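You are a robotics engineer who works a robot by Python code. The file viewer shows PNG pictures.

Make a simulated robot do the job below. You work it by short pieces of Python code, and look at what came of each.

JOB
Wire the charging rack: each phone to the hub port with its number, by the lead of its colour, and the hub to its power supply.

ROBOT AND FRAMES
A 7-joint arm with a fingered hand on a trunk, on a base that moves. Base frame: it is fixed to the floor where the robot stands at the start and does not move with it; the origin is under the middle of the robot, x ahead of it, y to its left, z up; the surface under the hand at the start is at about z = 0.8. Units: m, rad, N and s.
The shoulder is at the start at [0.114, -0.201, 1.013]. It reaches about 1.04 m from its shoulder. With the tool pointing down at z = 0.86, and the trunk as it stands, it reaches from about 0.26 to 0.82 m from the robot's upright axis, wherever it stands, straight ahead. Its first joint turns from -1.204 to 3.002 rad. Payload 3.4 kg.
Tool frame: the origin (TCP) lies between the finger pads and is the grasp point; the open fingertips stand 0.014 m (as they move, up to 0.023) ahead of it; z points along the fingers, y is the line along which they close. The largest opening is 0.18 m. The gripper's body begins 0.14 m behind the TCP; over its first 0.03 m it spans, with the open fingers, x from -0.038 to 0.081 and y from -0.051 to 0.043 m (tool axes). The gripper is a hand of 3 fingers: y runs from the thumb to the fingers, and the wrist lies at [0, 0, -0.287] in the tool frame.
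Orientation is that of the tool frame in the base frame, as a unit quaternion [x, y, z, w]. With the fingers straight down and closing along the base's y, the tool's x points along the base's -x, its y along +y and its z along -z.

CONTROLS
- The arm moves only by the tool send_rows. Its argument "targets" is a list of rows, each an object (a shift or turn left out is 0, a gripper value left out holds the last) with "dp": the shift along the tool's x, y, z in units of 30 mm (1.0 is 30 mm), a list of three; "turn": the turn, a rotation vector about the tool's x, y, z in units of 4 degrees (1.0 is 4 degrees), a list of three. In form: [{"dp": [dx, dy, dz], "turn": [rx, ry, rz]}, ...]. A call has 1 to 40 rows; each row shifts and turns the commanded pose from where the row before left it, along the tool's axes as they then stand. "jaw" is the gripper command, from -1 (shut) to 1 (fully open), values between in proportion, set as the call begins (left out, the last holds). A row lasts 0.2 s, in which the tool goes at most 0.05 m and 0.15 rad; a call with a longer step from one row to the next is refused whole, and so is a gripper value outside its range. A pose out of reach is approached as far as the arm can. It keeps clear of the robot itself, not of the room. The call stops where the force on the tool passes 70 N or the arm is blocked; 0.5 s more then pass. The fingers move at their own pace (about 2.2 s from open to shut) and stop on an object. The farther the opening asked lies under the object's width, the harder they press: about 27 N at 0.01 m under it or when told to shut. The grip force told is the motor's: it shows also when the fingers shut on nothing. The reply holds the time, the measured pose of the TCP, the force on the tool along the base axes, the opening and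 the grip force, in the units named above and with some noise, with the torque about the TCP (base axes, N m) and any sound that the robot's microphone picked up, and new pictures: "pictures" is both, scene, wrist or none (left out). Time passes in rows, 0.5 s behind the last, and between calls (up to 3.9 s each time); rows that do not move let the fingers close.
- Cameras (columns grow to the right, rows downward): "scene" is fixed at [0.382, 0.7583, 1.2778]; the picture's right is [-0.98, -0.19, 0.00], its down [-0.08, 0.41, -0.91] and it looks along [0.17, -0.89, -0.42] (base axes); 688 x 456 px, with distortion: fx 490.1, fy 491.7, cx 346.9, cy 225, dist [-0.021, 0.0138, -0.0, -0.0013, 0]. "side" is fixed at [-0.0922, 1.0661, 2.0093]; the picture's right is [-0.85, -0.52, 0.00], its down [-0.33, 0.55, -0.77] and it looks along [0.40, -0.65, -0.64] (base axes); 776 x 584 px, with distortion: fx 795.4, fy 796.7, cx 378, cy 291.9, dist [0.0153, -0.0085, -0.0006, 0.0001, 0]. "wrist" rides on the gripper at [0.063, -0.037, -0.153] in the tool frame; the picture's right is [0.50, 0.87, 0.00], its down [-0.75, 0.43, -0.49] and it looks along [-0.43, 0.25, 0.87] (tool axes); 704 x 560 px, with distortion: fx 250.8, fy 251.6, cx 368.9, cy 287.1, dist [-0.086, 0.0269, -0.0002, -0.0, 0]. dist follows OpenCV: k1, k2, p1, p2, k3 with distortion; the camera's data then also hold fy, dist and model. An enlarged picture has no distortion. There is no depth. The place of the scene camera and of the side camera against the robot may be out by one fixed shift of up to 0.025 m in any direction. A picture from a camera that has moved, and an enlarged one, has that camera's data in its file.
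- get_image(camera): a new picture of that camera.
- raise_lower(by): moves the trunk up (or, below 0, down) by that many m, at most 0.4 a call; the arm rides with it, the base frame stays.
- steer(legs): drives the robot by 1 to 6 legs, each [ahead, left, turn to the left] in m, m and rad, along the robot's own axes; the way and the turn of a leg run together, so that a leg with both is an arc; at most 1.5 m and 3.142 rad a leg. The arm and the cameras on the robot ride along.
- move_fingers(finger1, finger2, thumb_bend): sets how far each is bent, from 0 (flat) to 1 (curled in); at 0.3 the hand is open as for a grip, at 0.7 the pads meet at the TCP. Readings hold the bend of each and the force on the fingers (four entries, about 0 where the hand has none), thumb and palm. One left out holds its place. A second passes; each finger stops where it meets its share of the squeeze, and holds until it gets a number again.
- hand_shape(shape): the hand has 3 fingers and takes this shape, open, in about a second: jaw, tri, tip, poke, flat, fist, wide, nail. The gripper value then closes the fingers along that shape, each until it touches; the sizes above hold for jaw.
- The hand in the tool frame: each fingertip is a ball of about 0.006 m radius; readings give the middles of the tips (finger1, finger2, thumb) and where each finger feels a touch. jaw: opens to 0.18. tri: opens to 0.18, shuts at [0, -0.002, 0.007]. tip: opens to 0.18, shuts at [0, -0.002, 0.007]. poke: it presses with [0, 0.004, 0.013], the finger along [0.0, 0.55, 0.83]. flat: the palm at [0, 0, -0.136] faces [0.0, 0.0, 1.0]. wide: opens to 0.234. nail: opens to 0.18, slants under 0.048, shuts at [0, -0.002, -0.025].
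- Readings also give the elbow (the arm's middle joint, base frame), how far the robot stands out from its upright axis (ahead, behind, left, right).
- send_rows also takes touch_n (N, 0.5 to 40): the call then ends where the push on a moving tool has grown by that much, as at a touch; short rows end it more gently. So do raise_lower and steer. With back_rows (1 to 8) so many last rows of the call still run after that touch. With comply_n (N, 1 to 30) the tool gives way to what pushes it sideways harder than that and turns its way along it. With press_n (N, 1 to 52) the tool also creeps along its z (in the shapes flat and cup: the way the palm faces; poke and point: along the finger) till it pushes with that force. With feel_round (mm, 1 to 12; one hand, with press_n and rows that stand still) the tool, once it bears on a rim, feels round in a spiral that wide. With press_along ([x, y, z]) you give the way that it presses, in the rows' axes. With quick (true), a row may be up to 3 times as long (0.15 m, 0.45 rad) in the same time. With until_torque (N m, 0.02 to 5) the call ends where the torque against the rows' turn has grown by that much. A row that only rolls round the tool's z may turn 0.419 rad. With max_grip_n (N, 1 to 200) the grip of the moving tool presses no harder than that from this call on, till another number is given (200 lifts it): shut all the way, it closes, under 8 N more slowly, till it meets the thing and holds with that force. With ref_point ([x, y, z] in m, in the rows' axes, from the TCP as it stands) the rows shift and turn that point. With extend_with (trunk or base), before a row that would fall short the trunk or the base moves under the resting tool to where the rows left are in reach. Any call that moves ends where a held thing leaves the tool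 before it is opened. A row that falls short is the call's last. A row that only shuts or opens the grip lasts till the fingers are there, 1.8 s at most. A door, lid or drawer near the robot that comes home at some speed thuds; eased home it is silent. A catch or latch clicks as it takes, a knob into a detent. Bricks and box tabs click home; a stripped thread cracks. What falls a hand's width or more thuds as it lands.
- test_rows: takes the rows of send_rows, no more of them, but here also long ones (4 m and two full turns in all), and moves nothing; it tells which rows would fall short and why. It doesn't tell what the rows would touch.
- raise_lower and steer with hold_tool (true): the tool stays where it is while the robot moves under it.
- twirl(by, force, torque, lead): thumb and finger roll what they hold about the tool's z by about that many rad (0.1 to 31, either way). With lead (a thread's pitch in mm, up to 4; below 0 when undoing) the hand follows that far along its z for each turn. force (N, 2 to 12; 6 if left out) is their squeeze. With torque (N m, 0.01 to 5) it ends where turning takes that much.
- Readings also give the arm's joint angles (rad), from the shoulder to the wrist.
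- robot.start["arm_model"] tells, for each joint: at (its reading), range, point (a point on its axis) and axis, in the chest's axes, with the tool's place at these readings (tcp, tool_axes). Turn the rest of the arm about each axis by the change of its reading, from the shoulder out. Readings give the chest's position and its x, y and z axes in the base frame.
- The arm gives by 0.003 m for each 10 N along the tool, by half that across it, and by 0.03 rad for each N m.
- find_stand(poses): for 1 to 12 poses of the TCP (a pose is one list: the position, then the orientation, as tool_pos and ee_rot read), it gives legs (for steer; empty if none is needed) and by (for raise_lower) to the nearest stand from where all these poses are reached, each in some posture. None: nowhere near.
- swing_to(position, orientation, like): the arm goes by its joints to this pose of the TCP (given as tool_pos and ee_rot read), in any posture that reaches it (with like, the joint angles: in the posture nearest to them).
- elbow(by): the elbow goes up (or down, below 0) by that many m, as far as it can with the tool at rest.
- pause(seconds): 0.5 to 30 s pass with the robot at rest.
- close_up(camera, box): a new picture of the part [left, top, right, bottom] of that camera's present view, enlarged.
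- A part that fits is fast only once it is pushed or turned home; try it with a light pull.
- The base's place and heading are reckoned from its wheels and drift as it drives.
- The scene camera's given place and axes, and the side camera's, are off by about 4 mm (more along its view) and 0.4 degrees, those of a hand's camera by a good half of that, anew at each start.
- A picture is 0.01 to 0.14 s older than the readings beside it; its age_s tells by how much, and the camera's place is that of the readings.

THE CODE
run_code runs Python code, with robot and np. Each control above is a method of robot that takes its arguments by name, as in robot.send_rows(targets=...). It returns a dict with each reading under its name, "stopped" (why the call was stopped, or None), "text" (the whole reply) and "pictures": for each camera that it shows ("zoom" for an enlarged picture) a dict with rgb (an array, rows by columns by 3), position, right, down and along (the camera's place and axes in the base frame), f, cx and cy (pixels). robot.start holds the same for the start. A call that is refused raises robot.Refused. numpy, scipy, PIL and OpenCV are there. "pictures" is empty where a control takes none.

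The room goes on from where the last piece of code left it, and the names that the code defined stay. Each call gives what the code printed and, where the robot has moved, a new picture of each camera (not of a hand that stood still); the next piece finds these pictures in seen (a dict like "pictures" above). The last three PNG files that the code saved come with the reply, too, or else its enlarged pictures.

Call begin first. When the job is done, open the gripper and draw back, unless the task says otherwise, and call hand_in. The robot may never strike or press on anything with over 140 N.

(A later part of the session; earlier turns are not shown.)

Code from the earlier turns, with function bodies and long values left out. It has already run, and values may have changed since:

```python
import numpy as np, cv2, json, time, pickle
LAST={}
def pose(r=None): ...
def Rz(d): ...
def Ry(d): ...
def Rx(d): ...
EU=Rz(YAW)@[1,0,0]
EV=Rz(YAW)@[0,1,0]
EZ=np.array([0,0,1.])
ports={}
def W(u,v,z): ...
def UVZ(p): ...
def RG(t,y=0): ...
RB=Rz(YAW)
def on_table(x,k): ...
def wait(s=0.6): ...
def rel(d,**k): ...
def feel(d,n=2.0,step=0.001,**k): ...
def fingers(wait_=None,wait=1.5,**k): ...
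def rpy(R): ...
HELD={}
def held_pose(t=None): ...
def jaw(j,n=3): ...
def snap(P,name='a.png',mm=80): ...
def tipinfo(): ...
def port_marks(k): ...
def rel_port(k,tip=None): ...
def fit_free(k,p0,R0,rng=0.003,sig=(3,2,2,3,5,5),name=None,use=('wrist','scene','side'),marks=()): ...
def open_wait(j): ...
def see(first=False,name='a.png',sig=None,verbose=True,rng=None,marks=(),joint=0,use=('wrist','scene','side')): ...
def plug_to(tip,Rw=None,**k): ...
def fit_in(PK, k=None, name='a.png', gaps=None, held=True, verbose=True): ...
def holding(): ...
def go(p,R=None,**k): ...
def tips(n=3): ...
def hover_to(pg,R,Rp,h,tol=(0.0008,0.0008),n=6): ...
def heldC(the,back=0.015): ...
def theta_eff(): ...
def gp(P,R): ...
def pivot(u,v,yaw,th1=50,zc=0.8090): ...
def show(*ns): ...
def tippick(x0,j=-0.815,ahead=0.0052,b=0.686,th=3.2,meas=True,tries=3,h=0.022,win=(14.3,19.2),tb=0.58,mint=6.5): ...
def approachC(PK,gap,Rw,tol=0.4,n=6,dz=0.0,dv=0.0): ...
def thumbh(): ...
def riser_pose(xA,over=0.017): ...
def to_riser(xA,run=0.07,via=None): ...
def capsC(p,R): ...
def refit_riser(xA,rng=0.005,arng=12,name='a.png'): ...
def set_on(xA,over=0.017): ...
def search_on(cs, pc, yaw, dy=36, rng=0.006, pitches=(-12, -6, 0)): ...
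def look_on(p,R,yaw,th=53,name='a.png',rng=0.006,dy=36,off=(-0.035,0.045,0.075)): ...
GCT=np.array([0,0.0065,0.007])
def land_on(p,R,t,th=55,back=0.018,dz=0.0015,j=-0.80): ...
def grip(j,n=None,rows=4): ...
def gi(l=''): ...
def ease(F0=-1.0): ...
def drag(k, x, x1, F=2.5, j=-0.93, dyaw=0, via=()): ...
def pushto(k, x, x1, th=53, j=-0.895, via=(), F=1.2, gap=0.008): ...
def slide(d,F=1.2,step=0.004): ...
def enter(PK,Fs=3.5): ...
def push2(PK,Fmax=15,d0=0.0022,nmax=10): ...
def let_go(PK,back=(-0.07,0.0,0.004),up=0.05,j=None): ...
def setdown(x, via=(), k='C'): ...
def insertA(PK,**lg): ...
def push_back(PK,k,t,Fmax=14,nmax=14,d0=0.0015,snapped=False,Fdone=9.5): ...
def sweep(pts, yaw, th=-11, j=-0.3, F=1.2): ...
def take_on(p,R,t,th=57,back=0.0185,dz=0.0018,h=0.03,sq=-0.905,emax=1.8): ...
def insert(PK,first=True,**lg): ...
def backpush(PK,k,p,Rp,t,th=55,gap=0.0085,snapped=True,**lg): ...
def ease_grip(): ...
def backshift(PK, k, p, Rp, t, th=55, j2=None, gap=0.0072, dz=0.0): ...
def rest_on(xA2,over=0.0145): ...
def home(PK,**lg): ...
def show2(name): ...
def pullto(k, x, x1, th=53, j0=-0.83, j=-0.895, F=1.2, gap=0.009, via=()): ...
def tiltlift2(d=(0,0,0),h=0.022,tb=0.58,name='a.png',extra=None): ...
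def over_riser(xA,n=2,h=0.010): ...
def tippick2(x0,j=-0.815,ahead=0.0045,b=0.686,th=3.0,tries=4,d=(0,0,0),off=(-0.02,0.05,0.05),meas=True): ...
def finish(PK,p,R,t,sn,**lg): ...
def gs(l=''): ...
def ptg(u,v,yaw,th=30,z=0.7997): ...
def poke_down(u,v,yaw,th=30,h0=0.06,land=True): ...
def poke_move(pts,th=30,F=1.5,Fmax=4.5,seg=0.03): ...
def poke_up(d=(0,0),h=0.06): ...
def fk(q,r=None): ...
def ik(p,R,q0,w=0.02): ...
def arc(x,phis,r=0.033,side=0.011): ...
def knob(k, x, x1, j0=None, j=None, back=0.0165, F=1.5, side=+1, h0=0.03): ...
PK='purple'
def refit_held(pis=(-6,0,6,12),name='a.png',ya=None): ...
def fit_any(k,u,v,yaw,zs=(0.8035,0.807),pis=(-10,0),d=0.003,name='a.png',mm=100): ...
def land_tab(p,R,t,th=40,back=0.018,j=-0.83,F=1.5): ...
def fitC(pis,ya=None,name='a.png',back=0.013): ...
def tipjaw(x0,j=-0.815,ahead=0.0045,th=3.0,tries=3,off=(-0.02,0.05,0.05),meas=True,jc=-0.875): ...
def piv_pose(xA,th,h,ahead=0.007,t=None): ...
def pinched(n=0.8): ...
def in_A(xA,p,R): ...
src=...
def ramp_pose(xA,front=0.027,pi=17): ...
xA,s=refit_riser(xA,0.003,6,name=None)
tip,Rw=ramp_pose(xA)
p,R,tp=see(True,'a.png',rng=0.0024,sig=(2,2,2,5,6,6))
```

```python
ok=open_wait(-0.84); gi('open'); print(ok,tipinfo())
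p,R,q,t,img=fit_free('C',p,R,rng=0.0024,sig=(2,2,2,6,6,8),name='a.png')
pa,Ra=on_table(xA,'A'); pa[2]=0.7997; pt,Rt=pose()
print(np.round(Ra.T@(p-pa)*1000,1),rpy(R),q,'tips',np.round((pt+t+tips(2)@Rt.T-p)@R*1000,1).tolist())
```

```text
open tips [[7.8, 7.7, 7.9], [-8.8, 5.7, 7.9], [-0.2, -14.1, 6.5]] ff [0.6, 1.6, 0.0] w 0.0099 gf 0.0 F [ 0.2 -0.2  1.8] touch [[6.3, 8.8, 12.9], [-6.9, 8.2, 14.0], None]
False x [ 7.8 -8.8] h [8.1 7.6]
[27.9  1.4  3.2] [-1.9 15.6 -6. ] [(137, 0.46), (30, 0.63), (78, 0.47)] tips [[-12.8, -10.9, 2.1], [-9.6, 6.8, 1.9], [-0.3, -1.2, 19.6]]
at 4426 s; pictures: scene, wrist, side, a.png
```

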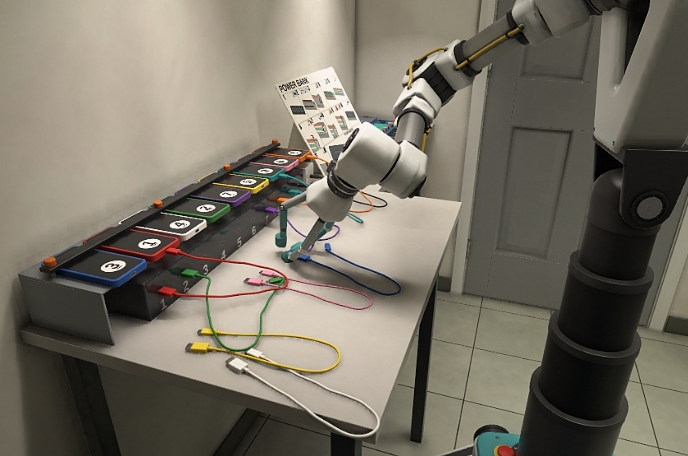

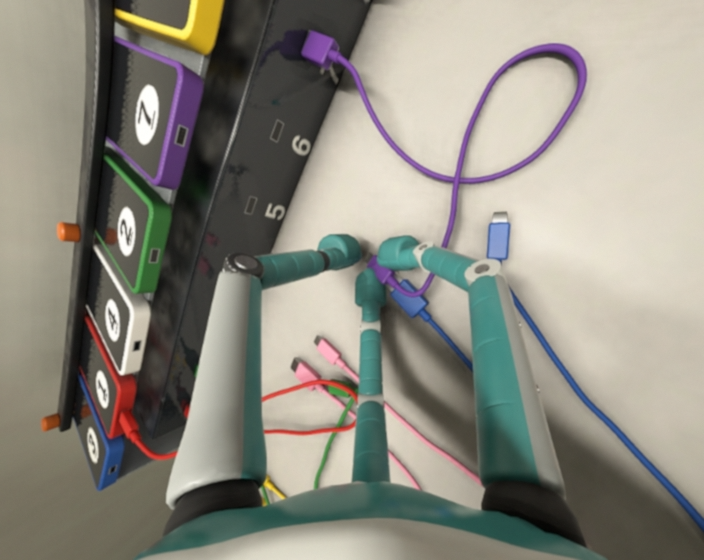

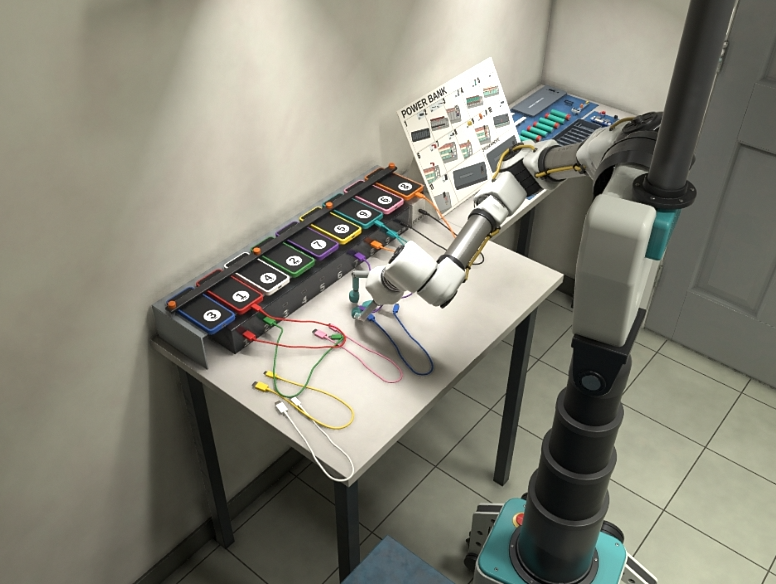

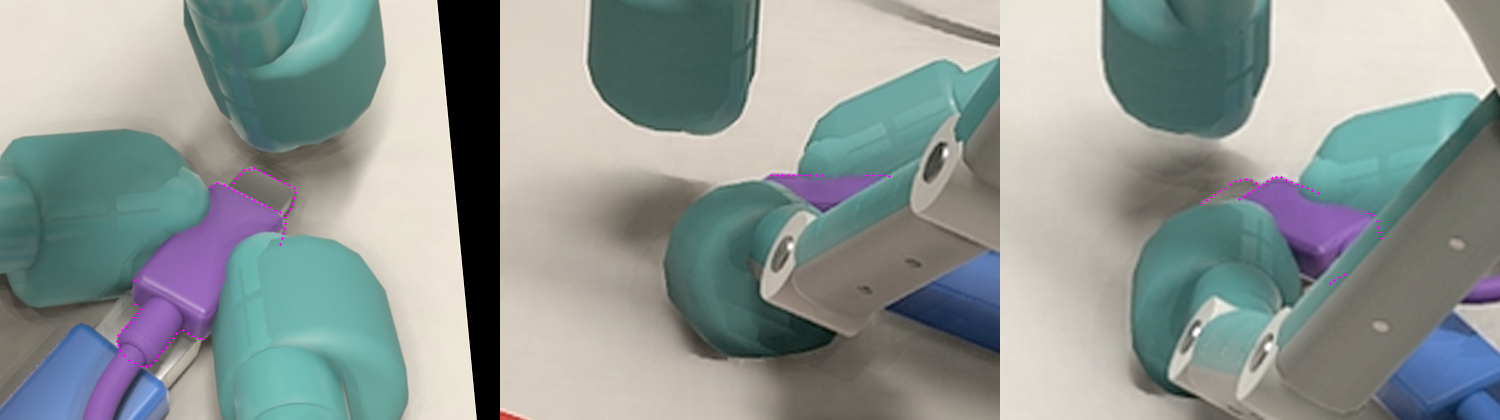

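```python
rel([0,0,0.002],step=0.001,lrn=False); wait(1.0); gi('up2'); print(tipinfo())
p,R,q,t,img=fit_free('C',p,R,rng=0.0024,sig=(2,2,2,6,6,8),name='a.png')
pt,Rt=pose()
print(np.round(Ra.T@(p-pa)*1000,1),rpy(R),q,'tips',np.round((pt+t+tips(2)@Rt.T-p)@R*1000,1).tolist())
```

```text
up2 tips [[9.3, 7.5, 7.6], [-8.8, 4.8, 8.8], [-0.2, -14.1, 6.5]] ff [0.3, 0.2, 0.0] w 0.0083 gf 0.1 F [ 0.2  0.2 -0. ] touch []
x [ 9.3 -8.8] h [9.9 8.8]
[27.7  2.   2.7] [ 3.8 17.4 -2.6] [(147, 0.44), (18, 0.57), (42, 0.65)] tips [[-12.4, -10.6, 4.6], [-7.7, 7.1, 3.7], [0.2, -0.1, 21.6]]
at 4430 s; pictures: scene, wrist, side, a.png
```

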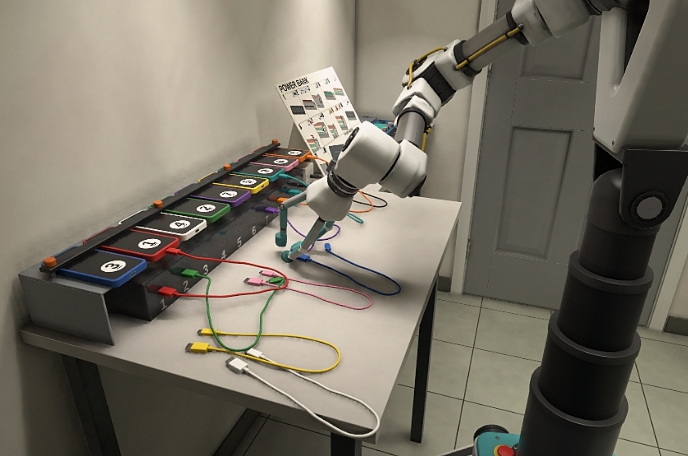

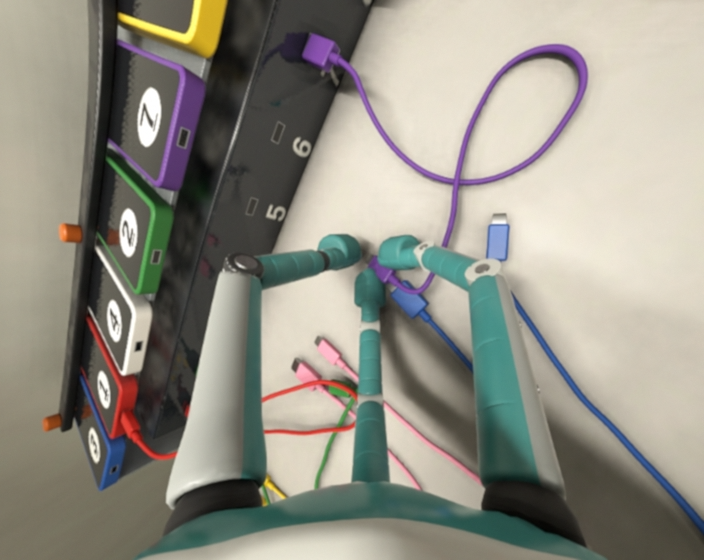

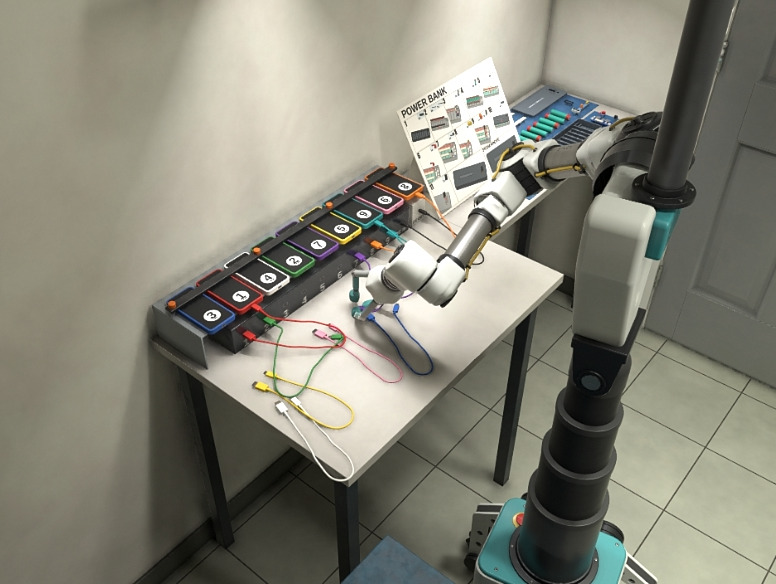

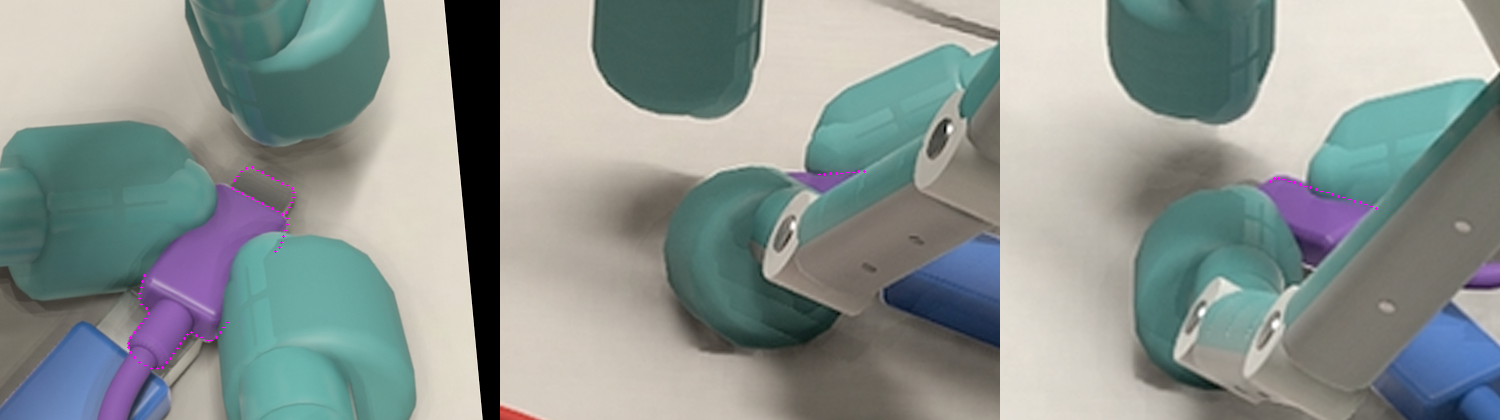

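```python
jaw(-0.815,3); wait(1.0); gi('open')
p,R,q,t,img=fit_free('C',p,R,rng=0.0018,sig=(2,2,2,6,6,8),name=None); print(np.round(Ra.T@(p-pa)*1000,1),rpy(R),q)
yaw=rpy(R)[2]; Rp=RB@Rz(yaw); Rt=RG(38,yaw); Gw=p-0.0165*R[:,0]; Gw[2]=0.8076
pg=Gw-t*[1,1,0]-Rt@GCT
hover_to(pg,Rt,Rp,0.0025,(0.0013,0.0008),n=4)
feel([0,0,-0.006],0.8); e=Rp.T@(pose()[0]-pg)*1000; print('landed',np.round(e,1),tipinfo()); gi()
p,R,q,t,img=fit_free('C',p,R,rng=0.0018,sig=(2,2,2,6,6,8),name='a.png')
pt,Rt=pose()
print(np.round(Ra.T@(p-pa)*1000,1),rpy(R),q,'tips',np.round((pt+t+tips(2)@Rt.T-p)@R*1000,1).tolist())
```

```text
open tips [[13.7, 7.0, 7.0], [-13.5, 7.9, 8.1], [0.3, -14.8, 8.2]] ff [0.0, 0.2, 0.1] w 0.0165 gf 0.0 F [ 0.   0.1 -0.2] touch []
[27.   2.5  2.9] [ 3.7 18.4 -0.4] [(206, 0.51), (57, 0.68), (110, 0.52)]
landed [-1.   0.6  1.2] x [ 13.7 -13.3] h [8.8 7.7]
 tips [[13.7, 7.0, 7.0], [-13.3, 6.6, 8.6], [0.3, -14.8, 8.2]] ff [0.1, 0.2, 0.0] w 0.0165 gf 0.1 F [-0.  0. -0.] touch []
[27.   2.5  3.1] [ 6.  17.5  0.1] [(199, 0.44), (136, 0.52), (168, 0.51)] tips [[-17.8, -13.8, 2.3], [-16.0, 12.9, -1.1], [-4.4, 1.2, 18.1]]
at 4437 s; pictures: scene, wrist, side, a.png
```

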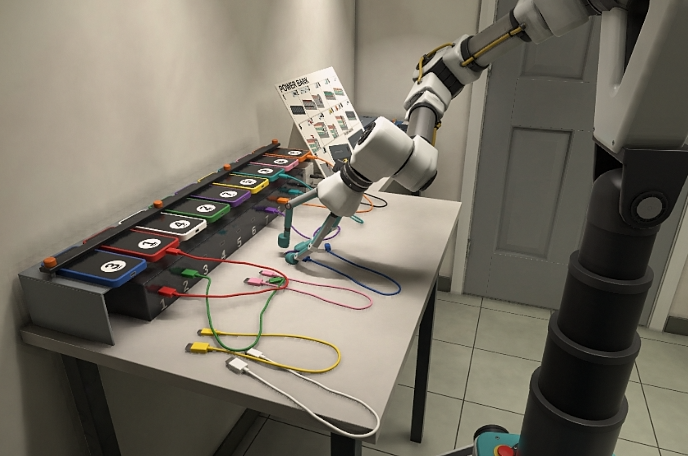

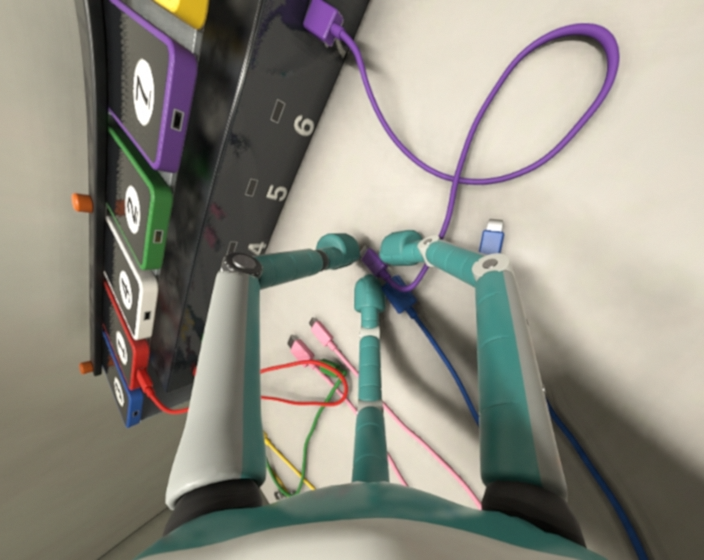

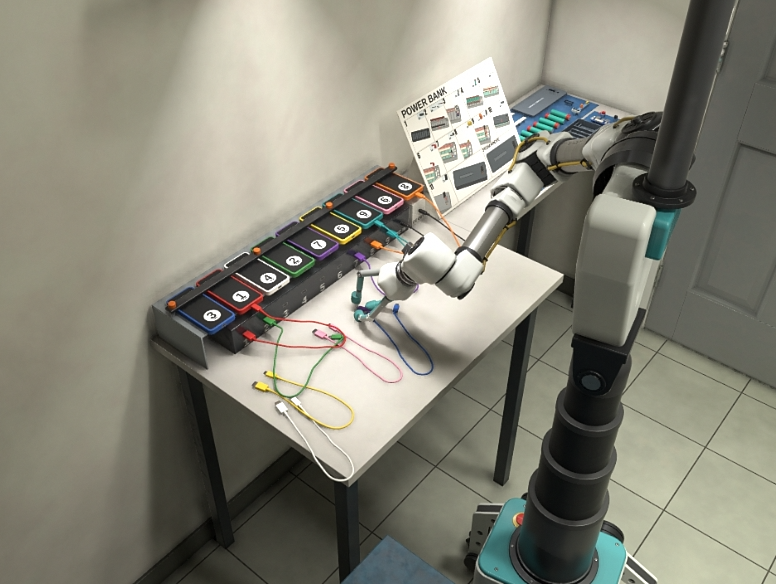

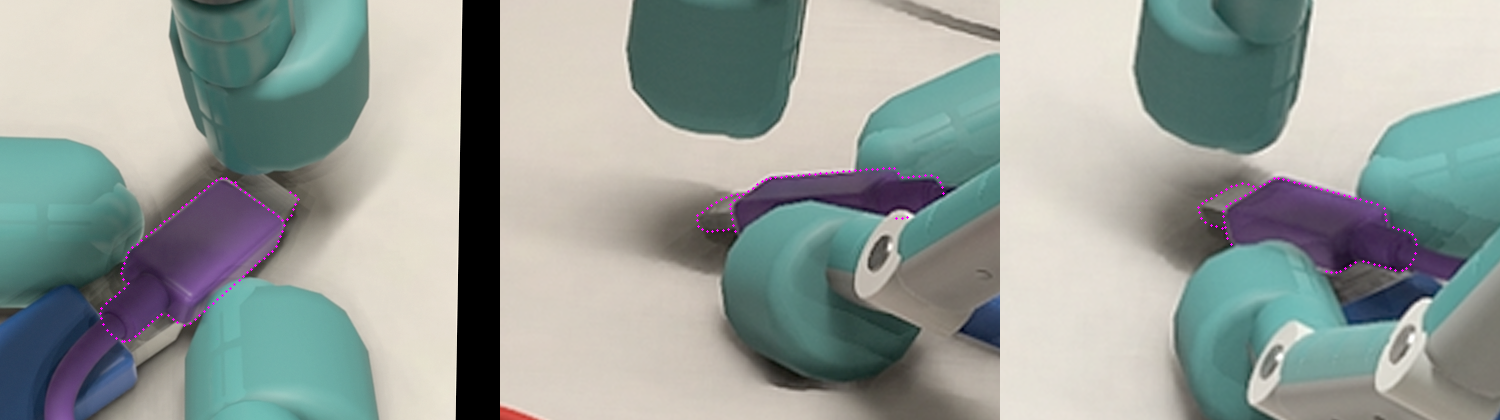

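```python
rel([0,0,-0.0007],lrn=False)
grip(-0.895,13,4); gi('shut'); wait(2.0); gi('2s')
pt,Rt=pose(); HELD.clear(); HELD.update(k='C',G=np.array([0,0.0058,0.0076]),R=Rt.T@R,p=Rt.T@(p-t-pt),t=t)
rel([0,0,0.004],step=0.001,lrn=False); gi('up4')
for i in range(5):
    if min(LAST['finger forces'][:2])>10 or not holding(): break
    wait(2.0); gs(str(i))
rel([0,0,0.008],step=0.002,lrn=False); gs('up12')
p,R,tp=see(True,'a.png',rng=0.003,sig=(2,2,2,6,6,6)); in_A(xA,p,R)
```

```text
shut tips [[10.9, 4.6, 7.1], [-9.5, 2.9, 6.7], [-0.1, -7.7, 6.5]] ff [2.1, 2.0, 0.2] w 0.0079 gf 0.8 F [-0.   0.   0.1] touch [[8.4, 3.1, 7.3], [-3.6, 2.9, 6.4], None]
2s tips [[9.5, 6.5, 7.5], [-10.2, 5.8, 7.1], [0.4, -10.9, 6.4]] ff [1.4, 1.5, 0.0] w 0.009 gf 0.0 F [0.  0.1 0.1] touch [[7.6, 6.5, 7.1], [-5.7, 6.3, 7.7], None]
!! stopped in row 1: the held thing left the tool; the commanded pose is now the measured one
STOPPED: stopped in row 1: the held thing left the tool; the commanded pose is now the measured one
up4 tips [[9.7, 6.0, 8.1], [-9.9, 4.5, 7.3], [0.4, -10.9, 6.4]] ff [2.5, 2.5, 0.0] w 0.0091 gf 0.0 F [ 0.2  0.  -0. ] touch [[6.4, 5.9, 7.7], [-5.0, 5.9, 7.5], None]
0 x [ 9.5 -9.7] y [  6.3   5.7 -10.9] ff [2.7, 2.7, 0.1] w 0.0084 touch [[6.6, 6.5, 7.9], [-5.3, 5.5, 7.3], None]
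1 x [10.1 -9.3] y [  6.2   4.9 -10.9] ff [3.0, 2.9, 0.0] w 0.0112 touch [[7.2, 6.1, 5.8], [-4.6, 5.1, 5.4], None]
2 x [10.4 -9.5] y [  5.1   4.9 -10.9] ff [2.7, 2.8, 0.0] w 0.0087 touch [[7.2, 5.6, 6.6], [-4.8, 4.8, 7.3], None]
3 x [  8.7 -10.2] y [  6.1   4.3 -10.9] ff [3.0, 3.1, 0.0] w 0.0092 touch [[8.0, 6.4, 6.5], [-5.3, 5.6, 7.1], None]
4 x [10.2 -8.7] y [  6.5   6.4 -10.9] ff [3.0, 2.8, 0.0] w 0.0092 touch [[6.9, 5.6, 7.4], [-4.9, 6.2, 6.3], None]
up12 x [  9.9 -10.6] y [  7.1   5.9 -10.9] ff [2.9, 2.9, 0.0] w 0.0084 touch [[7.2, 5.7, 7.9], [-5.5, 5.9, 7.4], None]
  t [1.  0.1 2.3] 4 tip [662.4   19.16 812.06] rpy [ 4.1 17.4  0.3] slip [ 1.6 -0.4 -1.8] [0.45, 0.64, 0.59]
  pinch in A frame [12.1 -2.  23. ] tail [ 1.9 -4.6 22.8] grip [-18.1   0.3   3.3] theta 55.4
at 4458 s; pictures: scene, wrist, side, a.png
```

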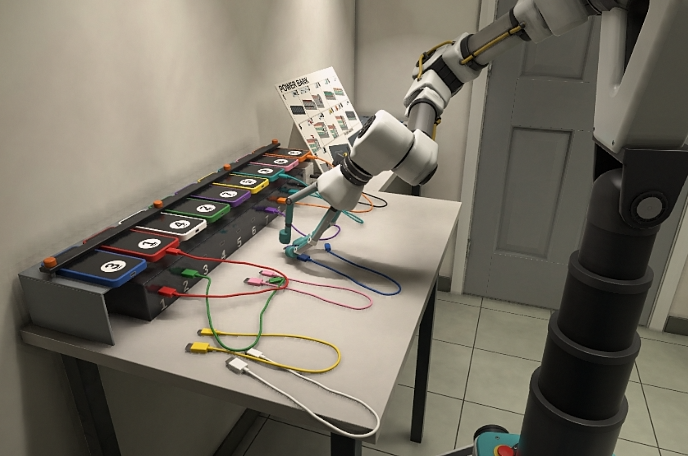

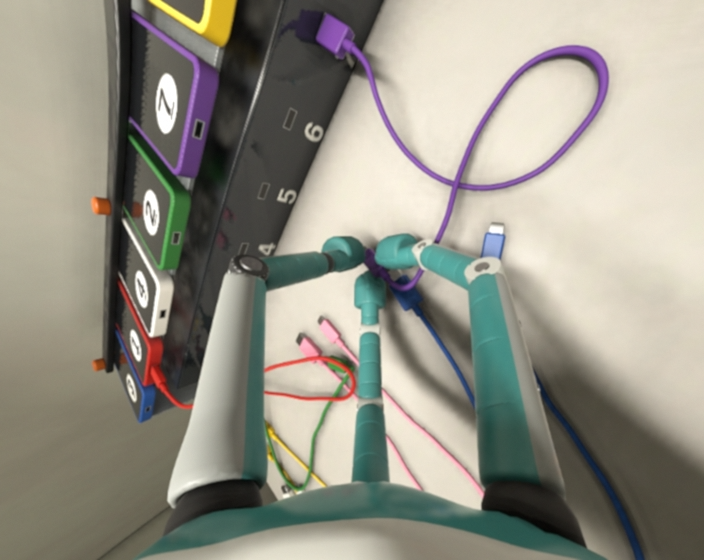

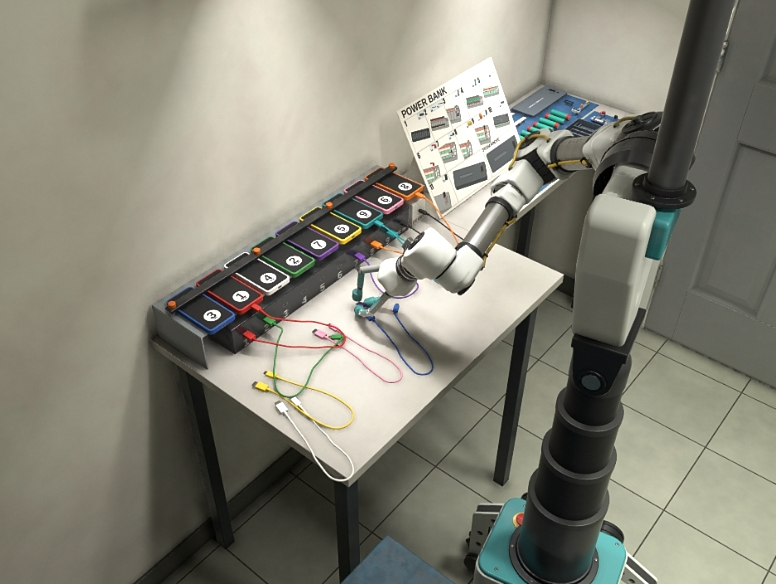

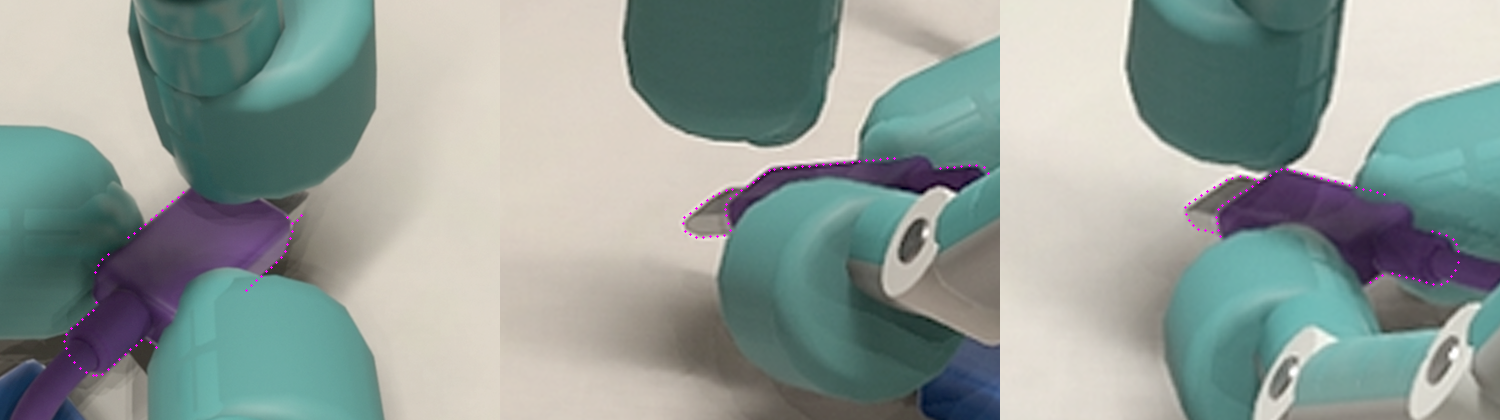

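```python
grip(-0.925,200,3); gs('-0.925')
for i in range(8):
    if min(LAST['finger forces'][:2])>10.5 or not holding(): break
    wait(2.0); gs(str(i))
gi()
p,R,tp=see(True,'a.png',rng=0.003,sig=(2,2,2,6,6,6)); in_A(xA,p,R)
```

```text
-0.925 x [10.8 -9.7] y [  4.9   5.2 -10.1] ff [2.7, 2.9, 0.1] w 0.0071 touch [[7.1, 5.3, 6.3], [-4.9, 5.9, 8.5], None]
0 x [ 9.2 -9. ] y [  5.1   4.2 -10.1] ff [4.7, 4.6, 0.0] w 0.007 touch [[7.3, 5.3, 8.1], [-4.6, 4.4, 8.2], None]
1 x [ 9.3 -9.1] y [  4.3   4.6 -10.1] ff [6.2, 6.2, 0.1] w 0.0076 touch [[7.0, 5.3, 7.4], [-4.8, 4.8, 7.3], None]
2 x [ 8.7 -8.8] y [  5.5   4.4 -10.1] ff [7.4, 7.3, 0.1] w 0.0062 touch [[7.3, 5.1, 8.1], [-5.1, 5.2, 8.2], None]
3 x [ 8.7 -8.8] y [  5.5   4.4 -10.1] ff [7.9, 7.9, 0.0] w 0.0056 touch [[6.8, 4.6, 8.1], [-5.3, 4.5, 7.9], None]
4 x [ 8.7 -7.9] y [  4.9   4.5 -10.1] ff [9.2, 9.2, 0.0] w 0.0074 touch [[6.4, 4.7, 6.8], [-5.5, 5.5, 7.6], None]
5 x [ 8.7 -9.2] y [  4.9   5.1 -10.1] ff [9.6, 9.7, 0.1] w 0.0069 touch [[6.7, 4.6, 6.8], [-4.2, 5.2, 6.3], None]
6 x [ 8.4 -9.2] y [  4.6   5.1 -10.1] ff [10.5, 10.4, 0.0] w 0.0068 touch [[7.0, 4.3, 7.8], [-4.9, 4.8, 8.0], None]
7 x [ 8.4 -9.2] y [  4.6   5.1 -10.1] ff [10.7, 10.7, 0.1] w 0.0072 touch [[7.3, 5.4, 7.1], [-5.2, 6.2, 7.8], None]
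 tips [[8.4, 4.6, 7.4], [-9.2, 5.1, 6.8], [-0.5, -10.1, 7.4]] ff [10.7, 10.7, 0.1] w 0.0072 gf 0.2 F [-0.1  0.   0.1] touch [[7.3, 5.4, 7.1], [-5.2, 6.2, 7.8], None]
  t [0.9 0.1 2.4] 4 tip [662.79  19.22 813.15] rpy [ 1.3 16.8  0.6] slip [0.2 0.  1.1] [0.44, 0.65, 0.56]
  pinch in A frame [11.9 -2.1 23. ] tail [ 2.2 -4.6 23.5] grip [-18.3   0.2   2.4] theta 54.8
at 4475 s; pictures: scene, wrist, side, a.png
```

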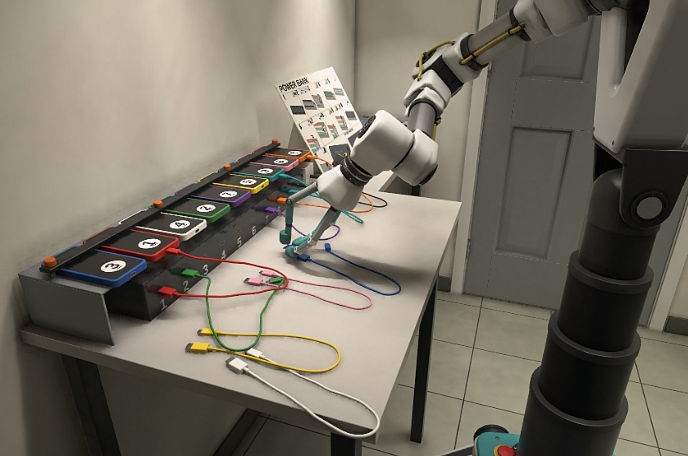

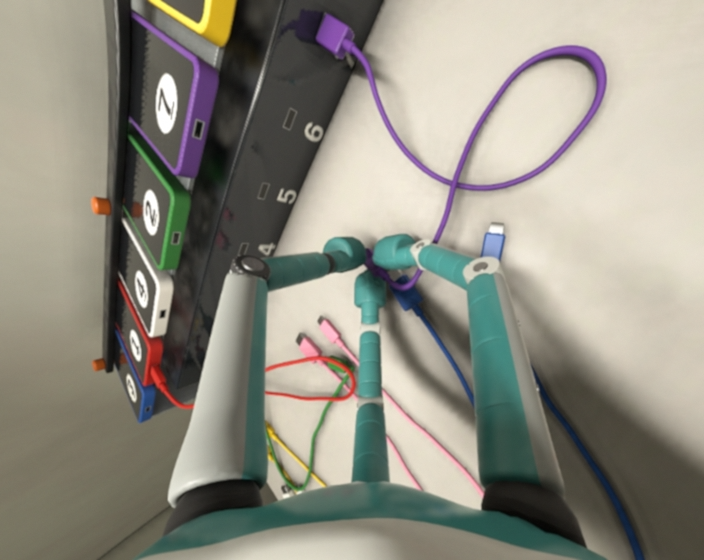

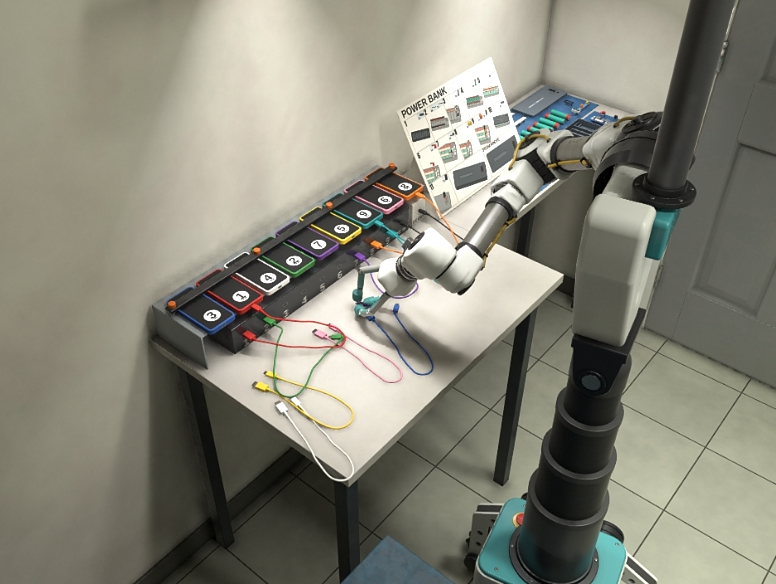

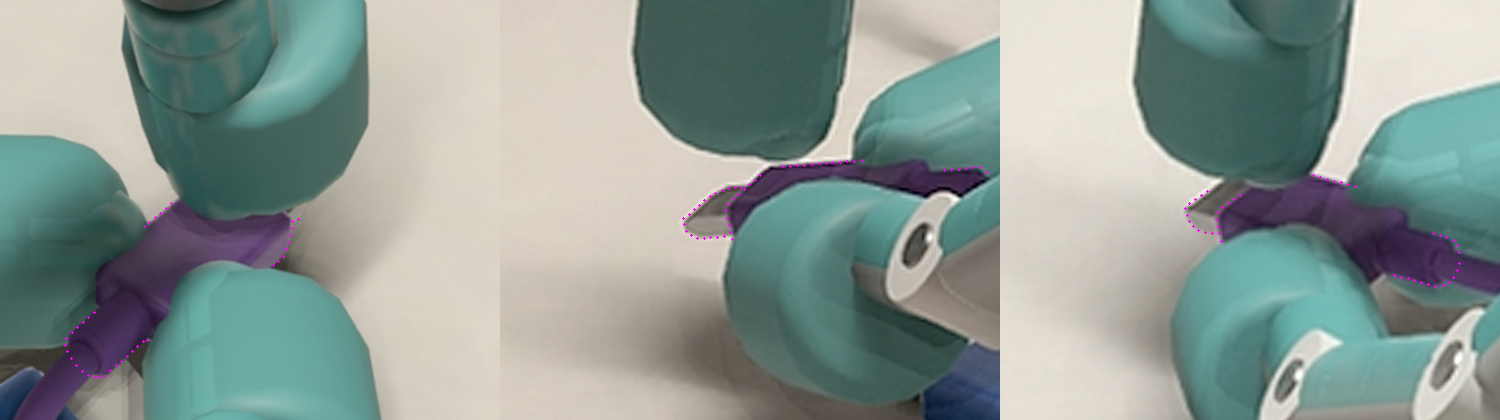

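```python
grip(-0.942,200,3); gs('-0.942')
for i in range(7):
    if min(LAST['finger forces'][:2])>13.5 or not holding(): break
    wait(2.0); gs(str(i))
if holding():
    rel([0,0,0.012],step=0.003,lrn=False,w=0)
    plug_to(W(0.68,0.01,0.85),step=0.005,w=0); pinched()
    plug_to(ports[PK]-0.04*EU,step=0.006); pinched(); gs('carried')
    p,R,tip=see(True,marks=[port_marks(PK)],sig=(2,2,2,4,6,5),rng=0.003); print('grip',np.round(HELD['R'].T@(HELD['G']-HELD['p'])*1000,1),theta_eff())
```

```text
-0.942 x [ 9.2 -9. ] y [ 5.1  3.8 -8.8] ff [6.6, 6.5, 0.0] w 0.0049 touch [[7.2, 4.3, 7.6], [-5.5, 5.0, 6.9], None]
0 x [ 9.2 -9.9] y [ 5.1  4.4 -8.8] ff [8.7, 8.6, 0.0] w 0.0049 touch [[6.1, 4.8, 7.8], [-5.6, 5.3, 8.1], None]
1 x [-4.  -3.4] y [ 15.1  -2.3 -11.2] ff [0.3, 0.0, 0.1] w 0.0047 touch [[2.0, 12.1, -0.8], None, None]
at 4480 s; pictures: scene, wrist, side
```

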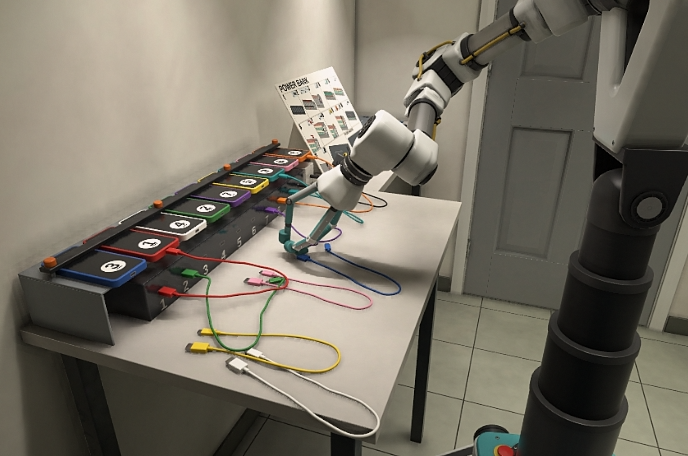

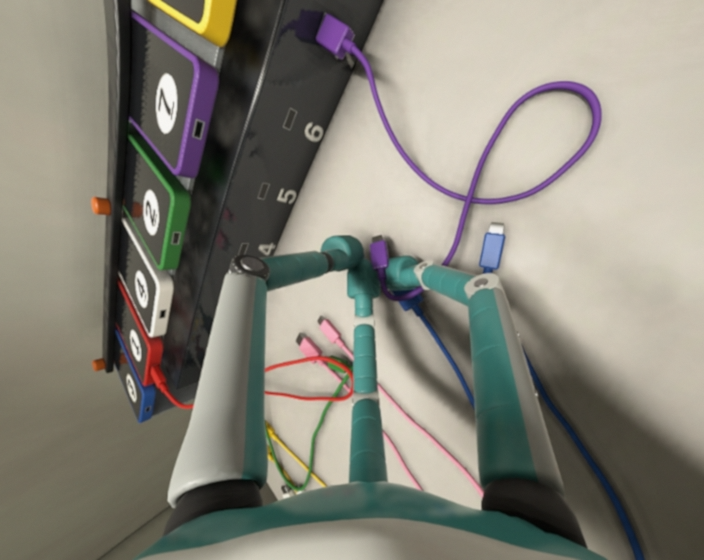

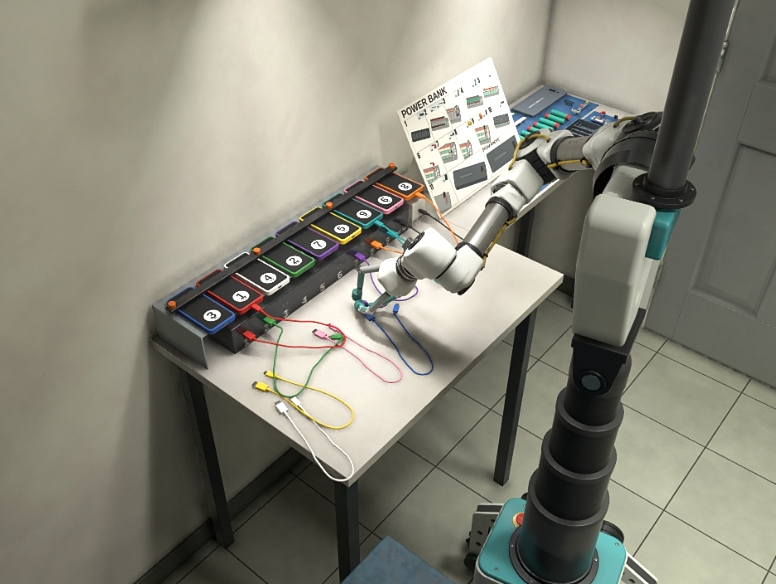

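```python
gi(); print(tipinfo()); pt,Rt=pose(); print(UVZ(pt)); snap(pt+Rt@np.array([0,0.005,0.007]),'a.png',110)
```

```text
tips [[-4.0, 15.1, 5.2], [-3.4, -2.3, 4.4], [0.6, -11.2, 7.0]] ff [0.3, 0.0, 0.1] w 0.0047 gf 0.0 F [ 0.1  0.1 -0.1] touch [[2.0, 12.1, -0.8], None, None]
x [-4.  -3.4] h [16.8 28.1]
[0.6386 0.019  0.8299]
at 4484 s; pictures: a.png
```

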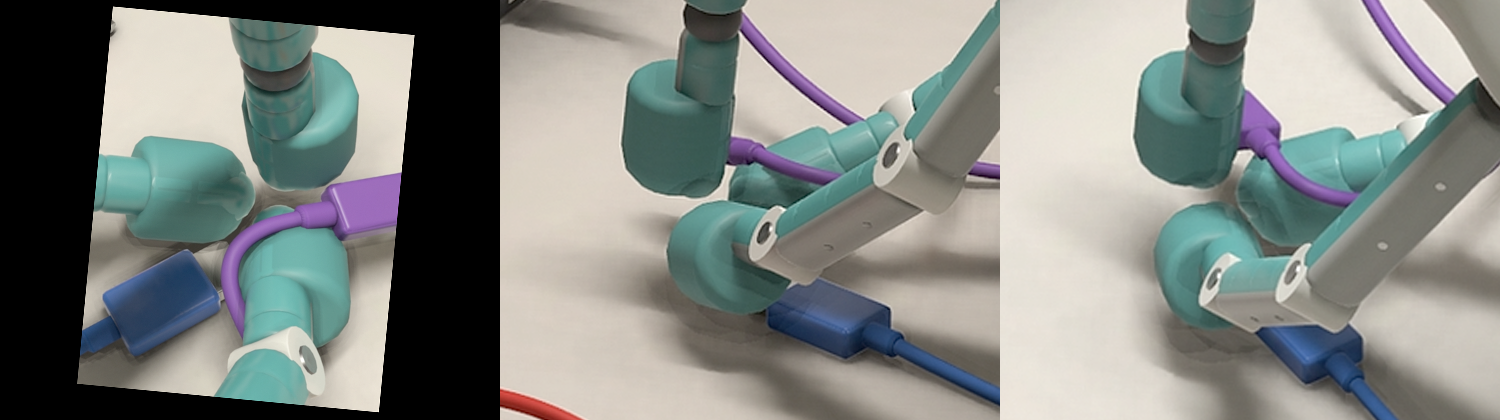

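```python
HELD.clear(); jaw(-0.72,4); gi('open')
pt,Rt=pose(); T=tips(2); f1=pt+Rt@T[0]
Rn=RG(12,0); f1n=f1.copy(); f1n[2]=0.8215; f1n+=-0.004*EU
go(f1n-Rn@T[0],Rn,step=0.003,touch_n=2); print(tipinfo())
pt,Rt=pose(); snap(pt+Rt@np.array([0.01,0.005,0.007]),'a.png',130)
```

```text
open tips [[16.9, 9.1, 6.8], [-17.0, 10.0, 7.7], [0.0, -19.2, 7.1]] ff [0.2, 0.0, 0.0] w 0.0247 gf 0.0 F [ 0.  -0.2  0.1] touch []
x [ 16.9 -17. ] h [22.8 21.7]
at 4493 s; pictures: scene, wrist, side, a.png
```

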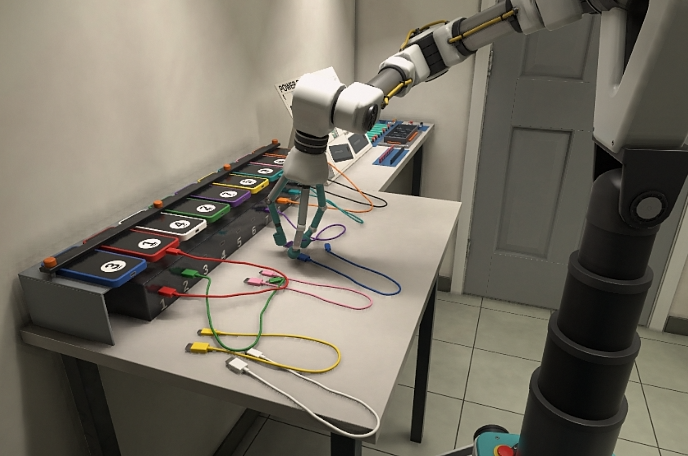

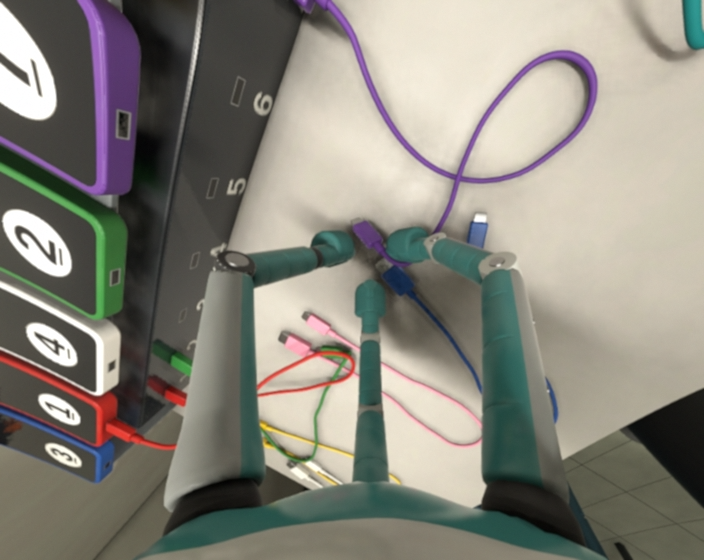

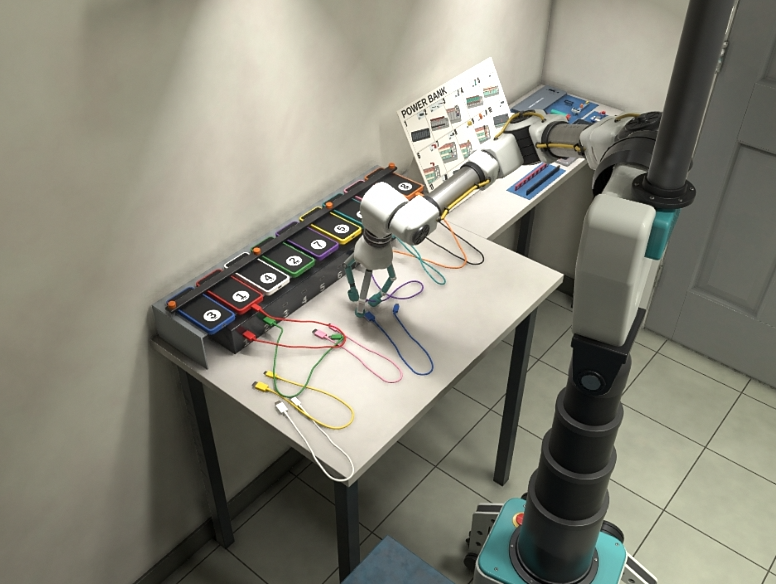

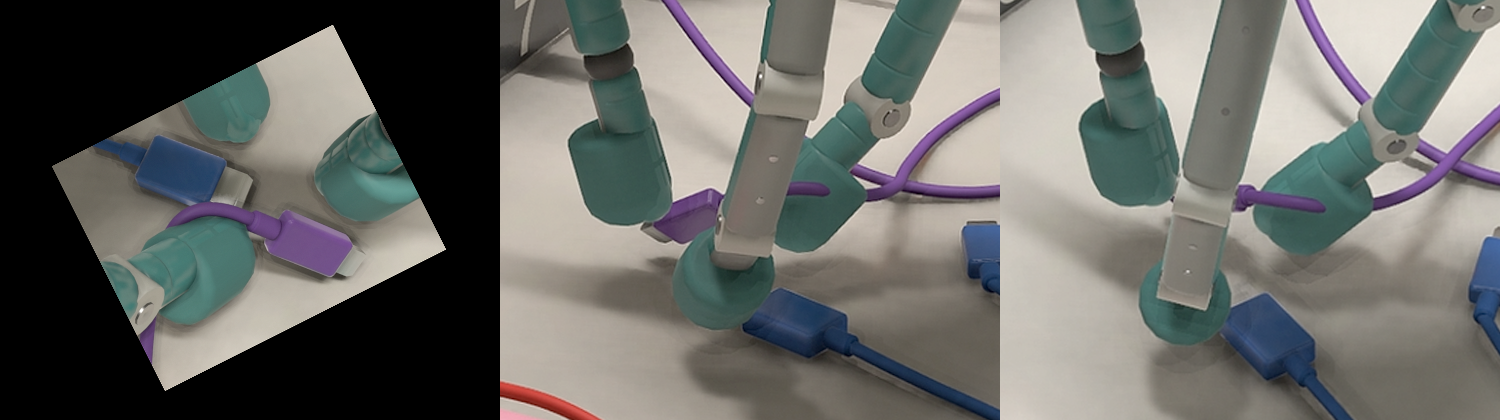

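```python
pt,Rt=pose(); T=tips(2); f1=pt+Rt@T[0]
Rn=RB@Rx(-20)@RB.T@RG(5,0)
print('lean dir',np.round(UVZ(-Rn[:,2]),2))
f1n=f1+W(-0.012,-0.012,0); pn=f1n-Rn@T[0]; low=(pn+T@Rn.T)[:,2].min(); pn[2]+=0.8165-low
print(np.round(UVZ(pn+T@Rn.T)*1000,1))
go(pn,Rn,step=0.003,touch_n=2); print(tipinfo())
fingers(finger1=0.58,wait=1.0)
pt,Rt=pose(); snap(pt+Rt@np.array([0.015,0.005,0.007]),'a.png',130)
```

```text
lean dir [-0.09  0.34  0.94]
[[621.3 -10.2 829. ]
 [620.5  21.4 816.5]
 [649.5   6.5 825.3]]
x [ 16.9 -17. ] h [29.  16.4]
at 4502 s; pictures: scene, wrist, side, a.png
```

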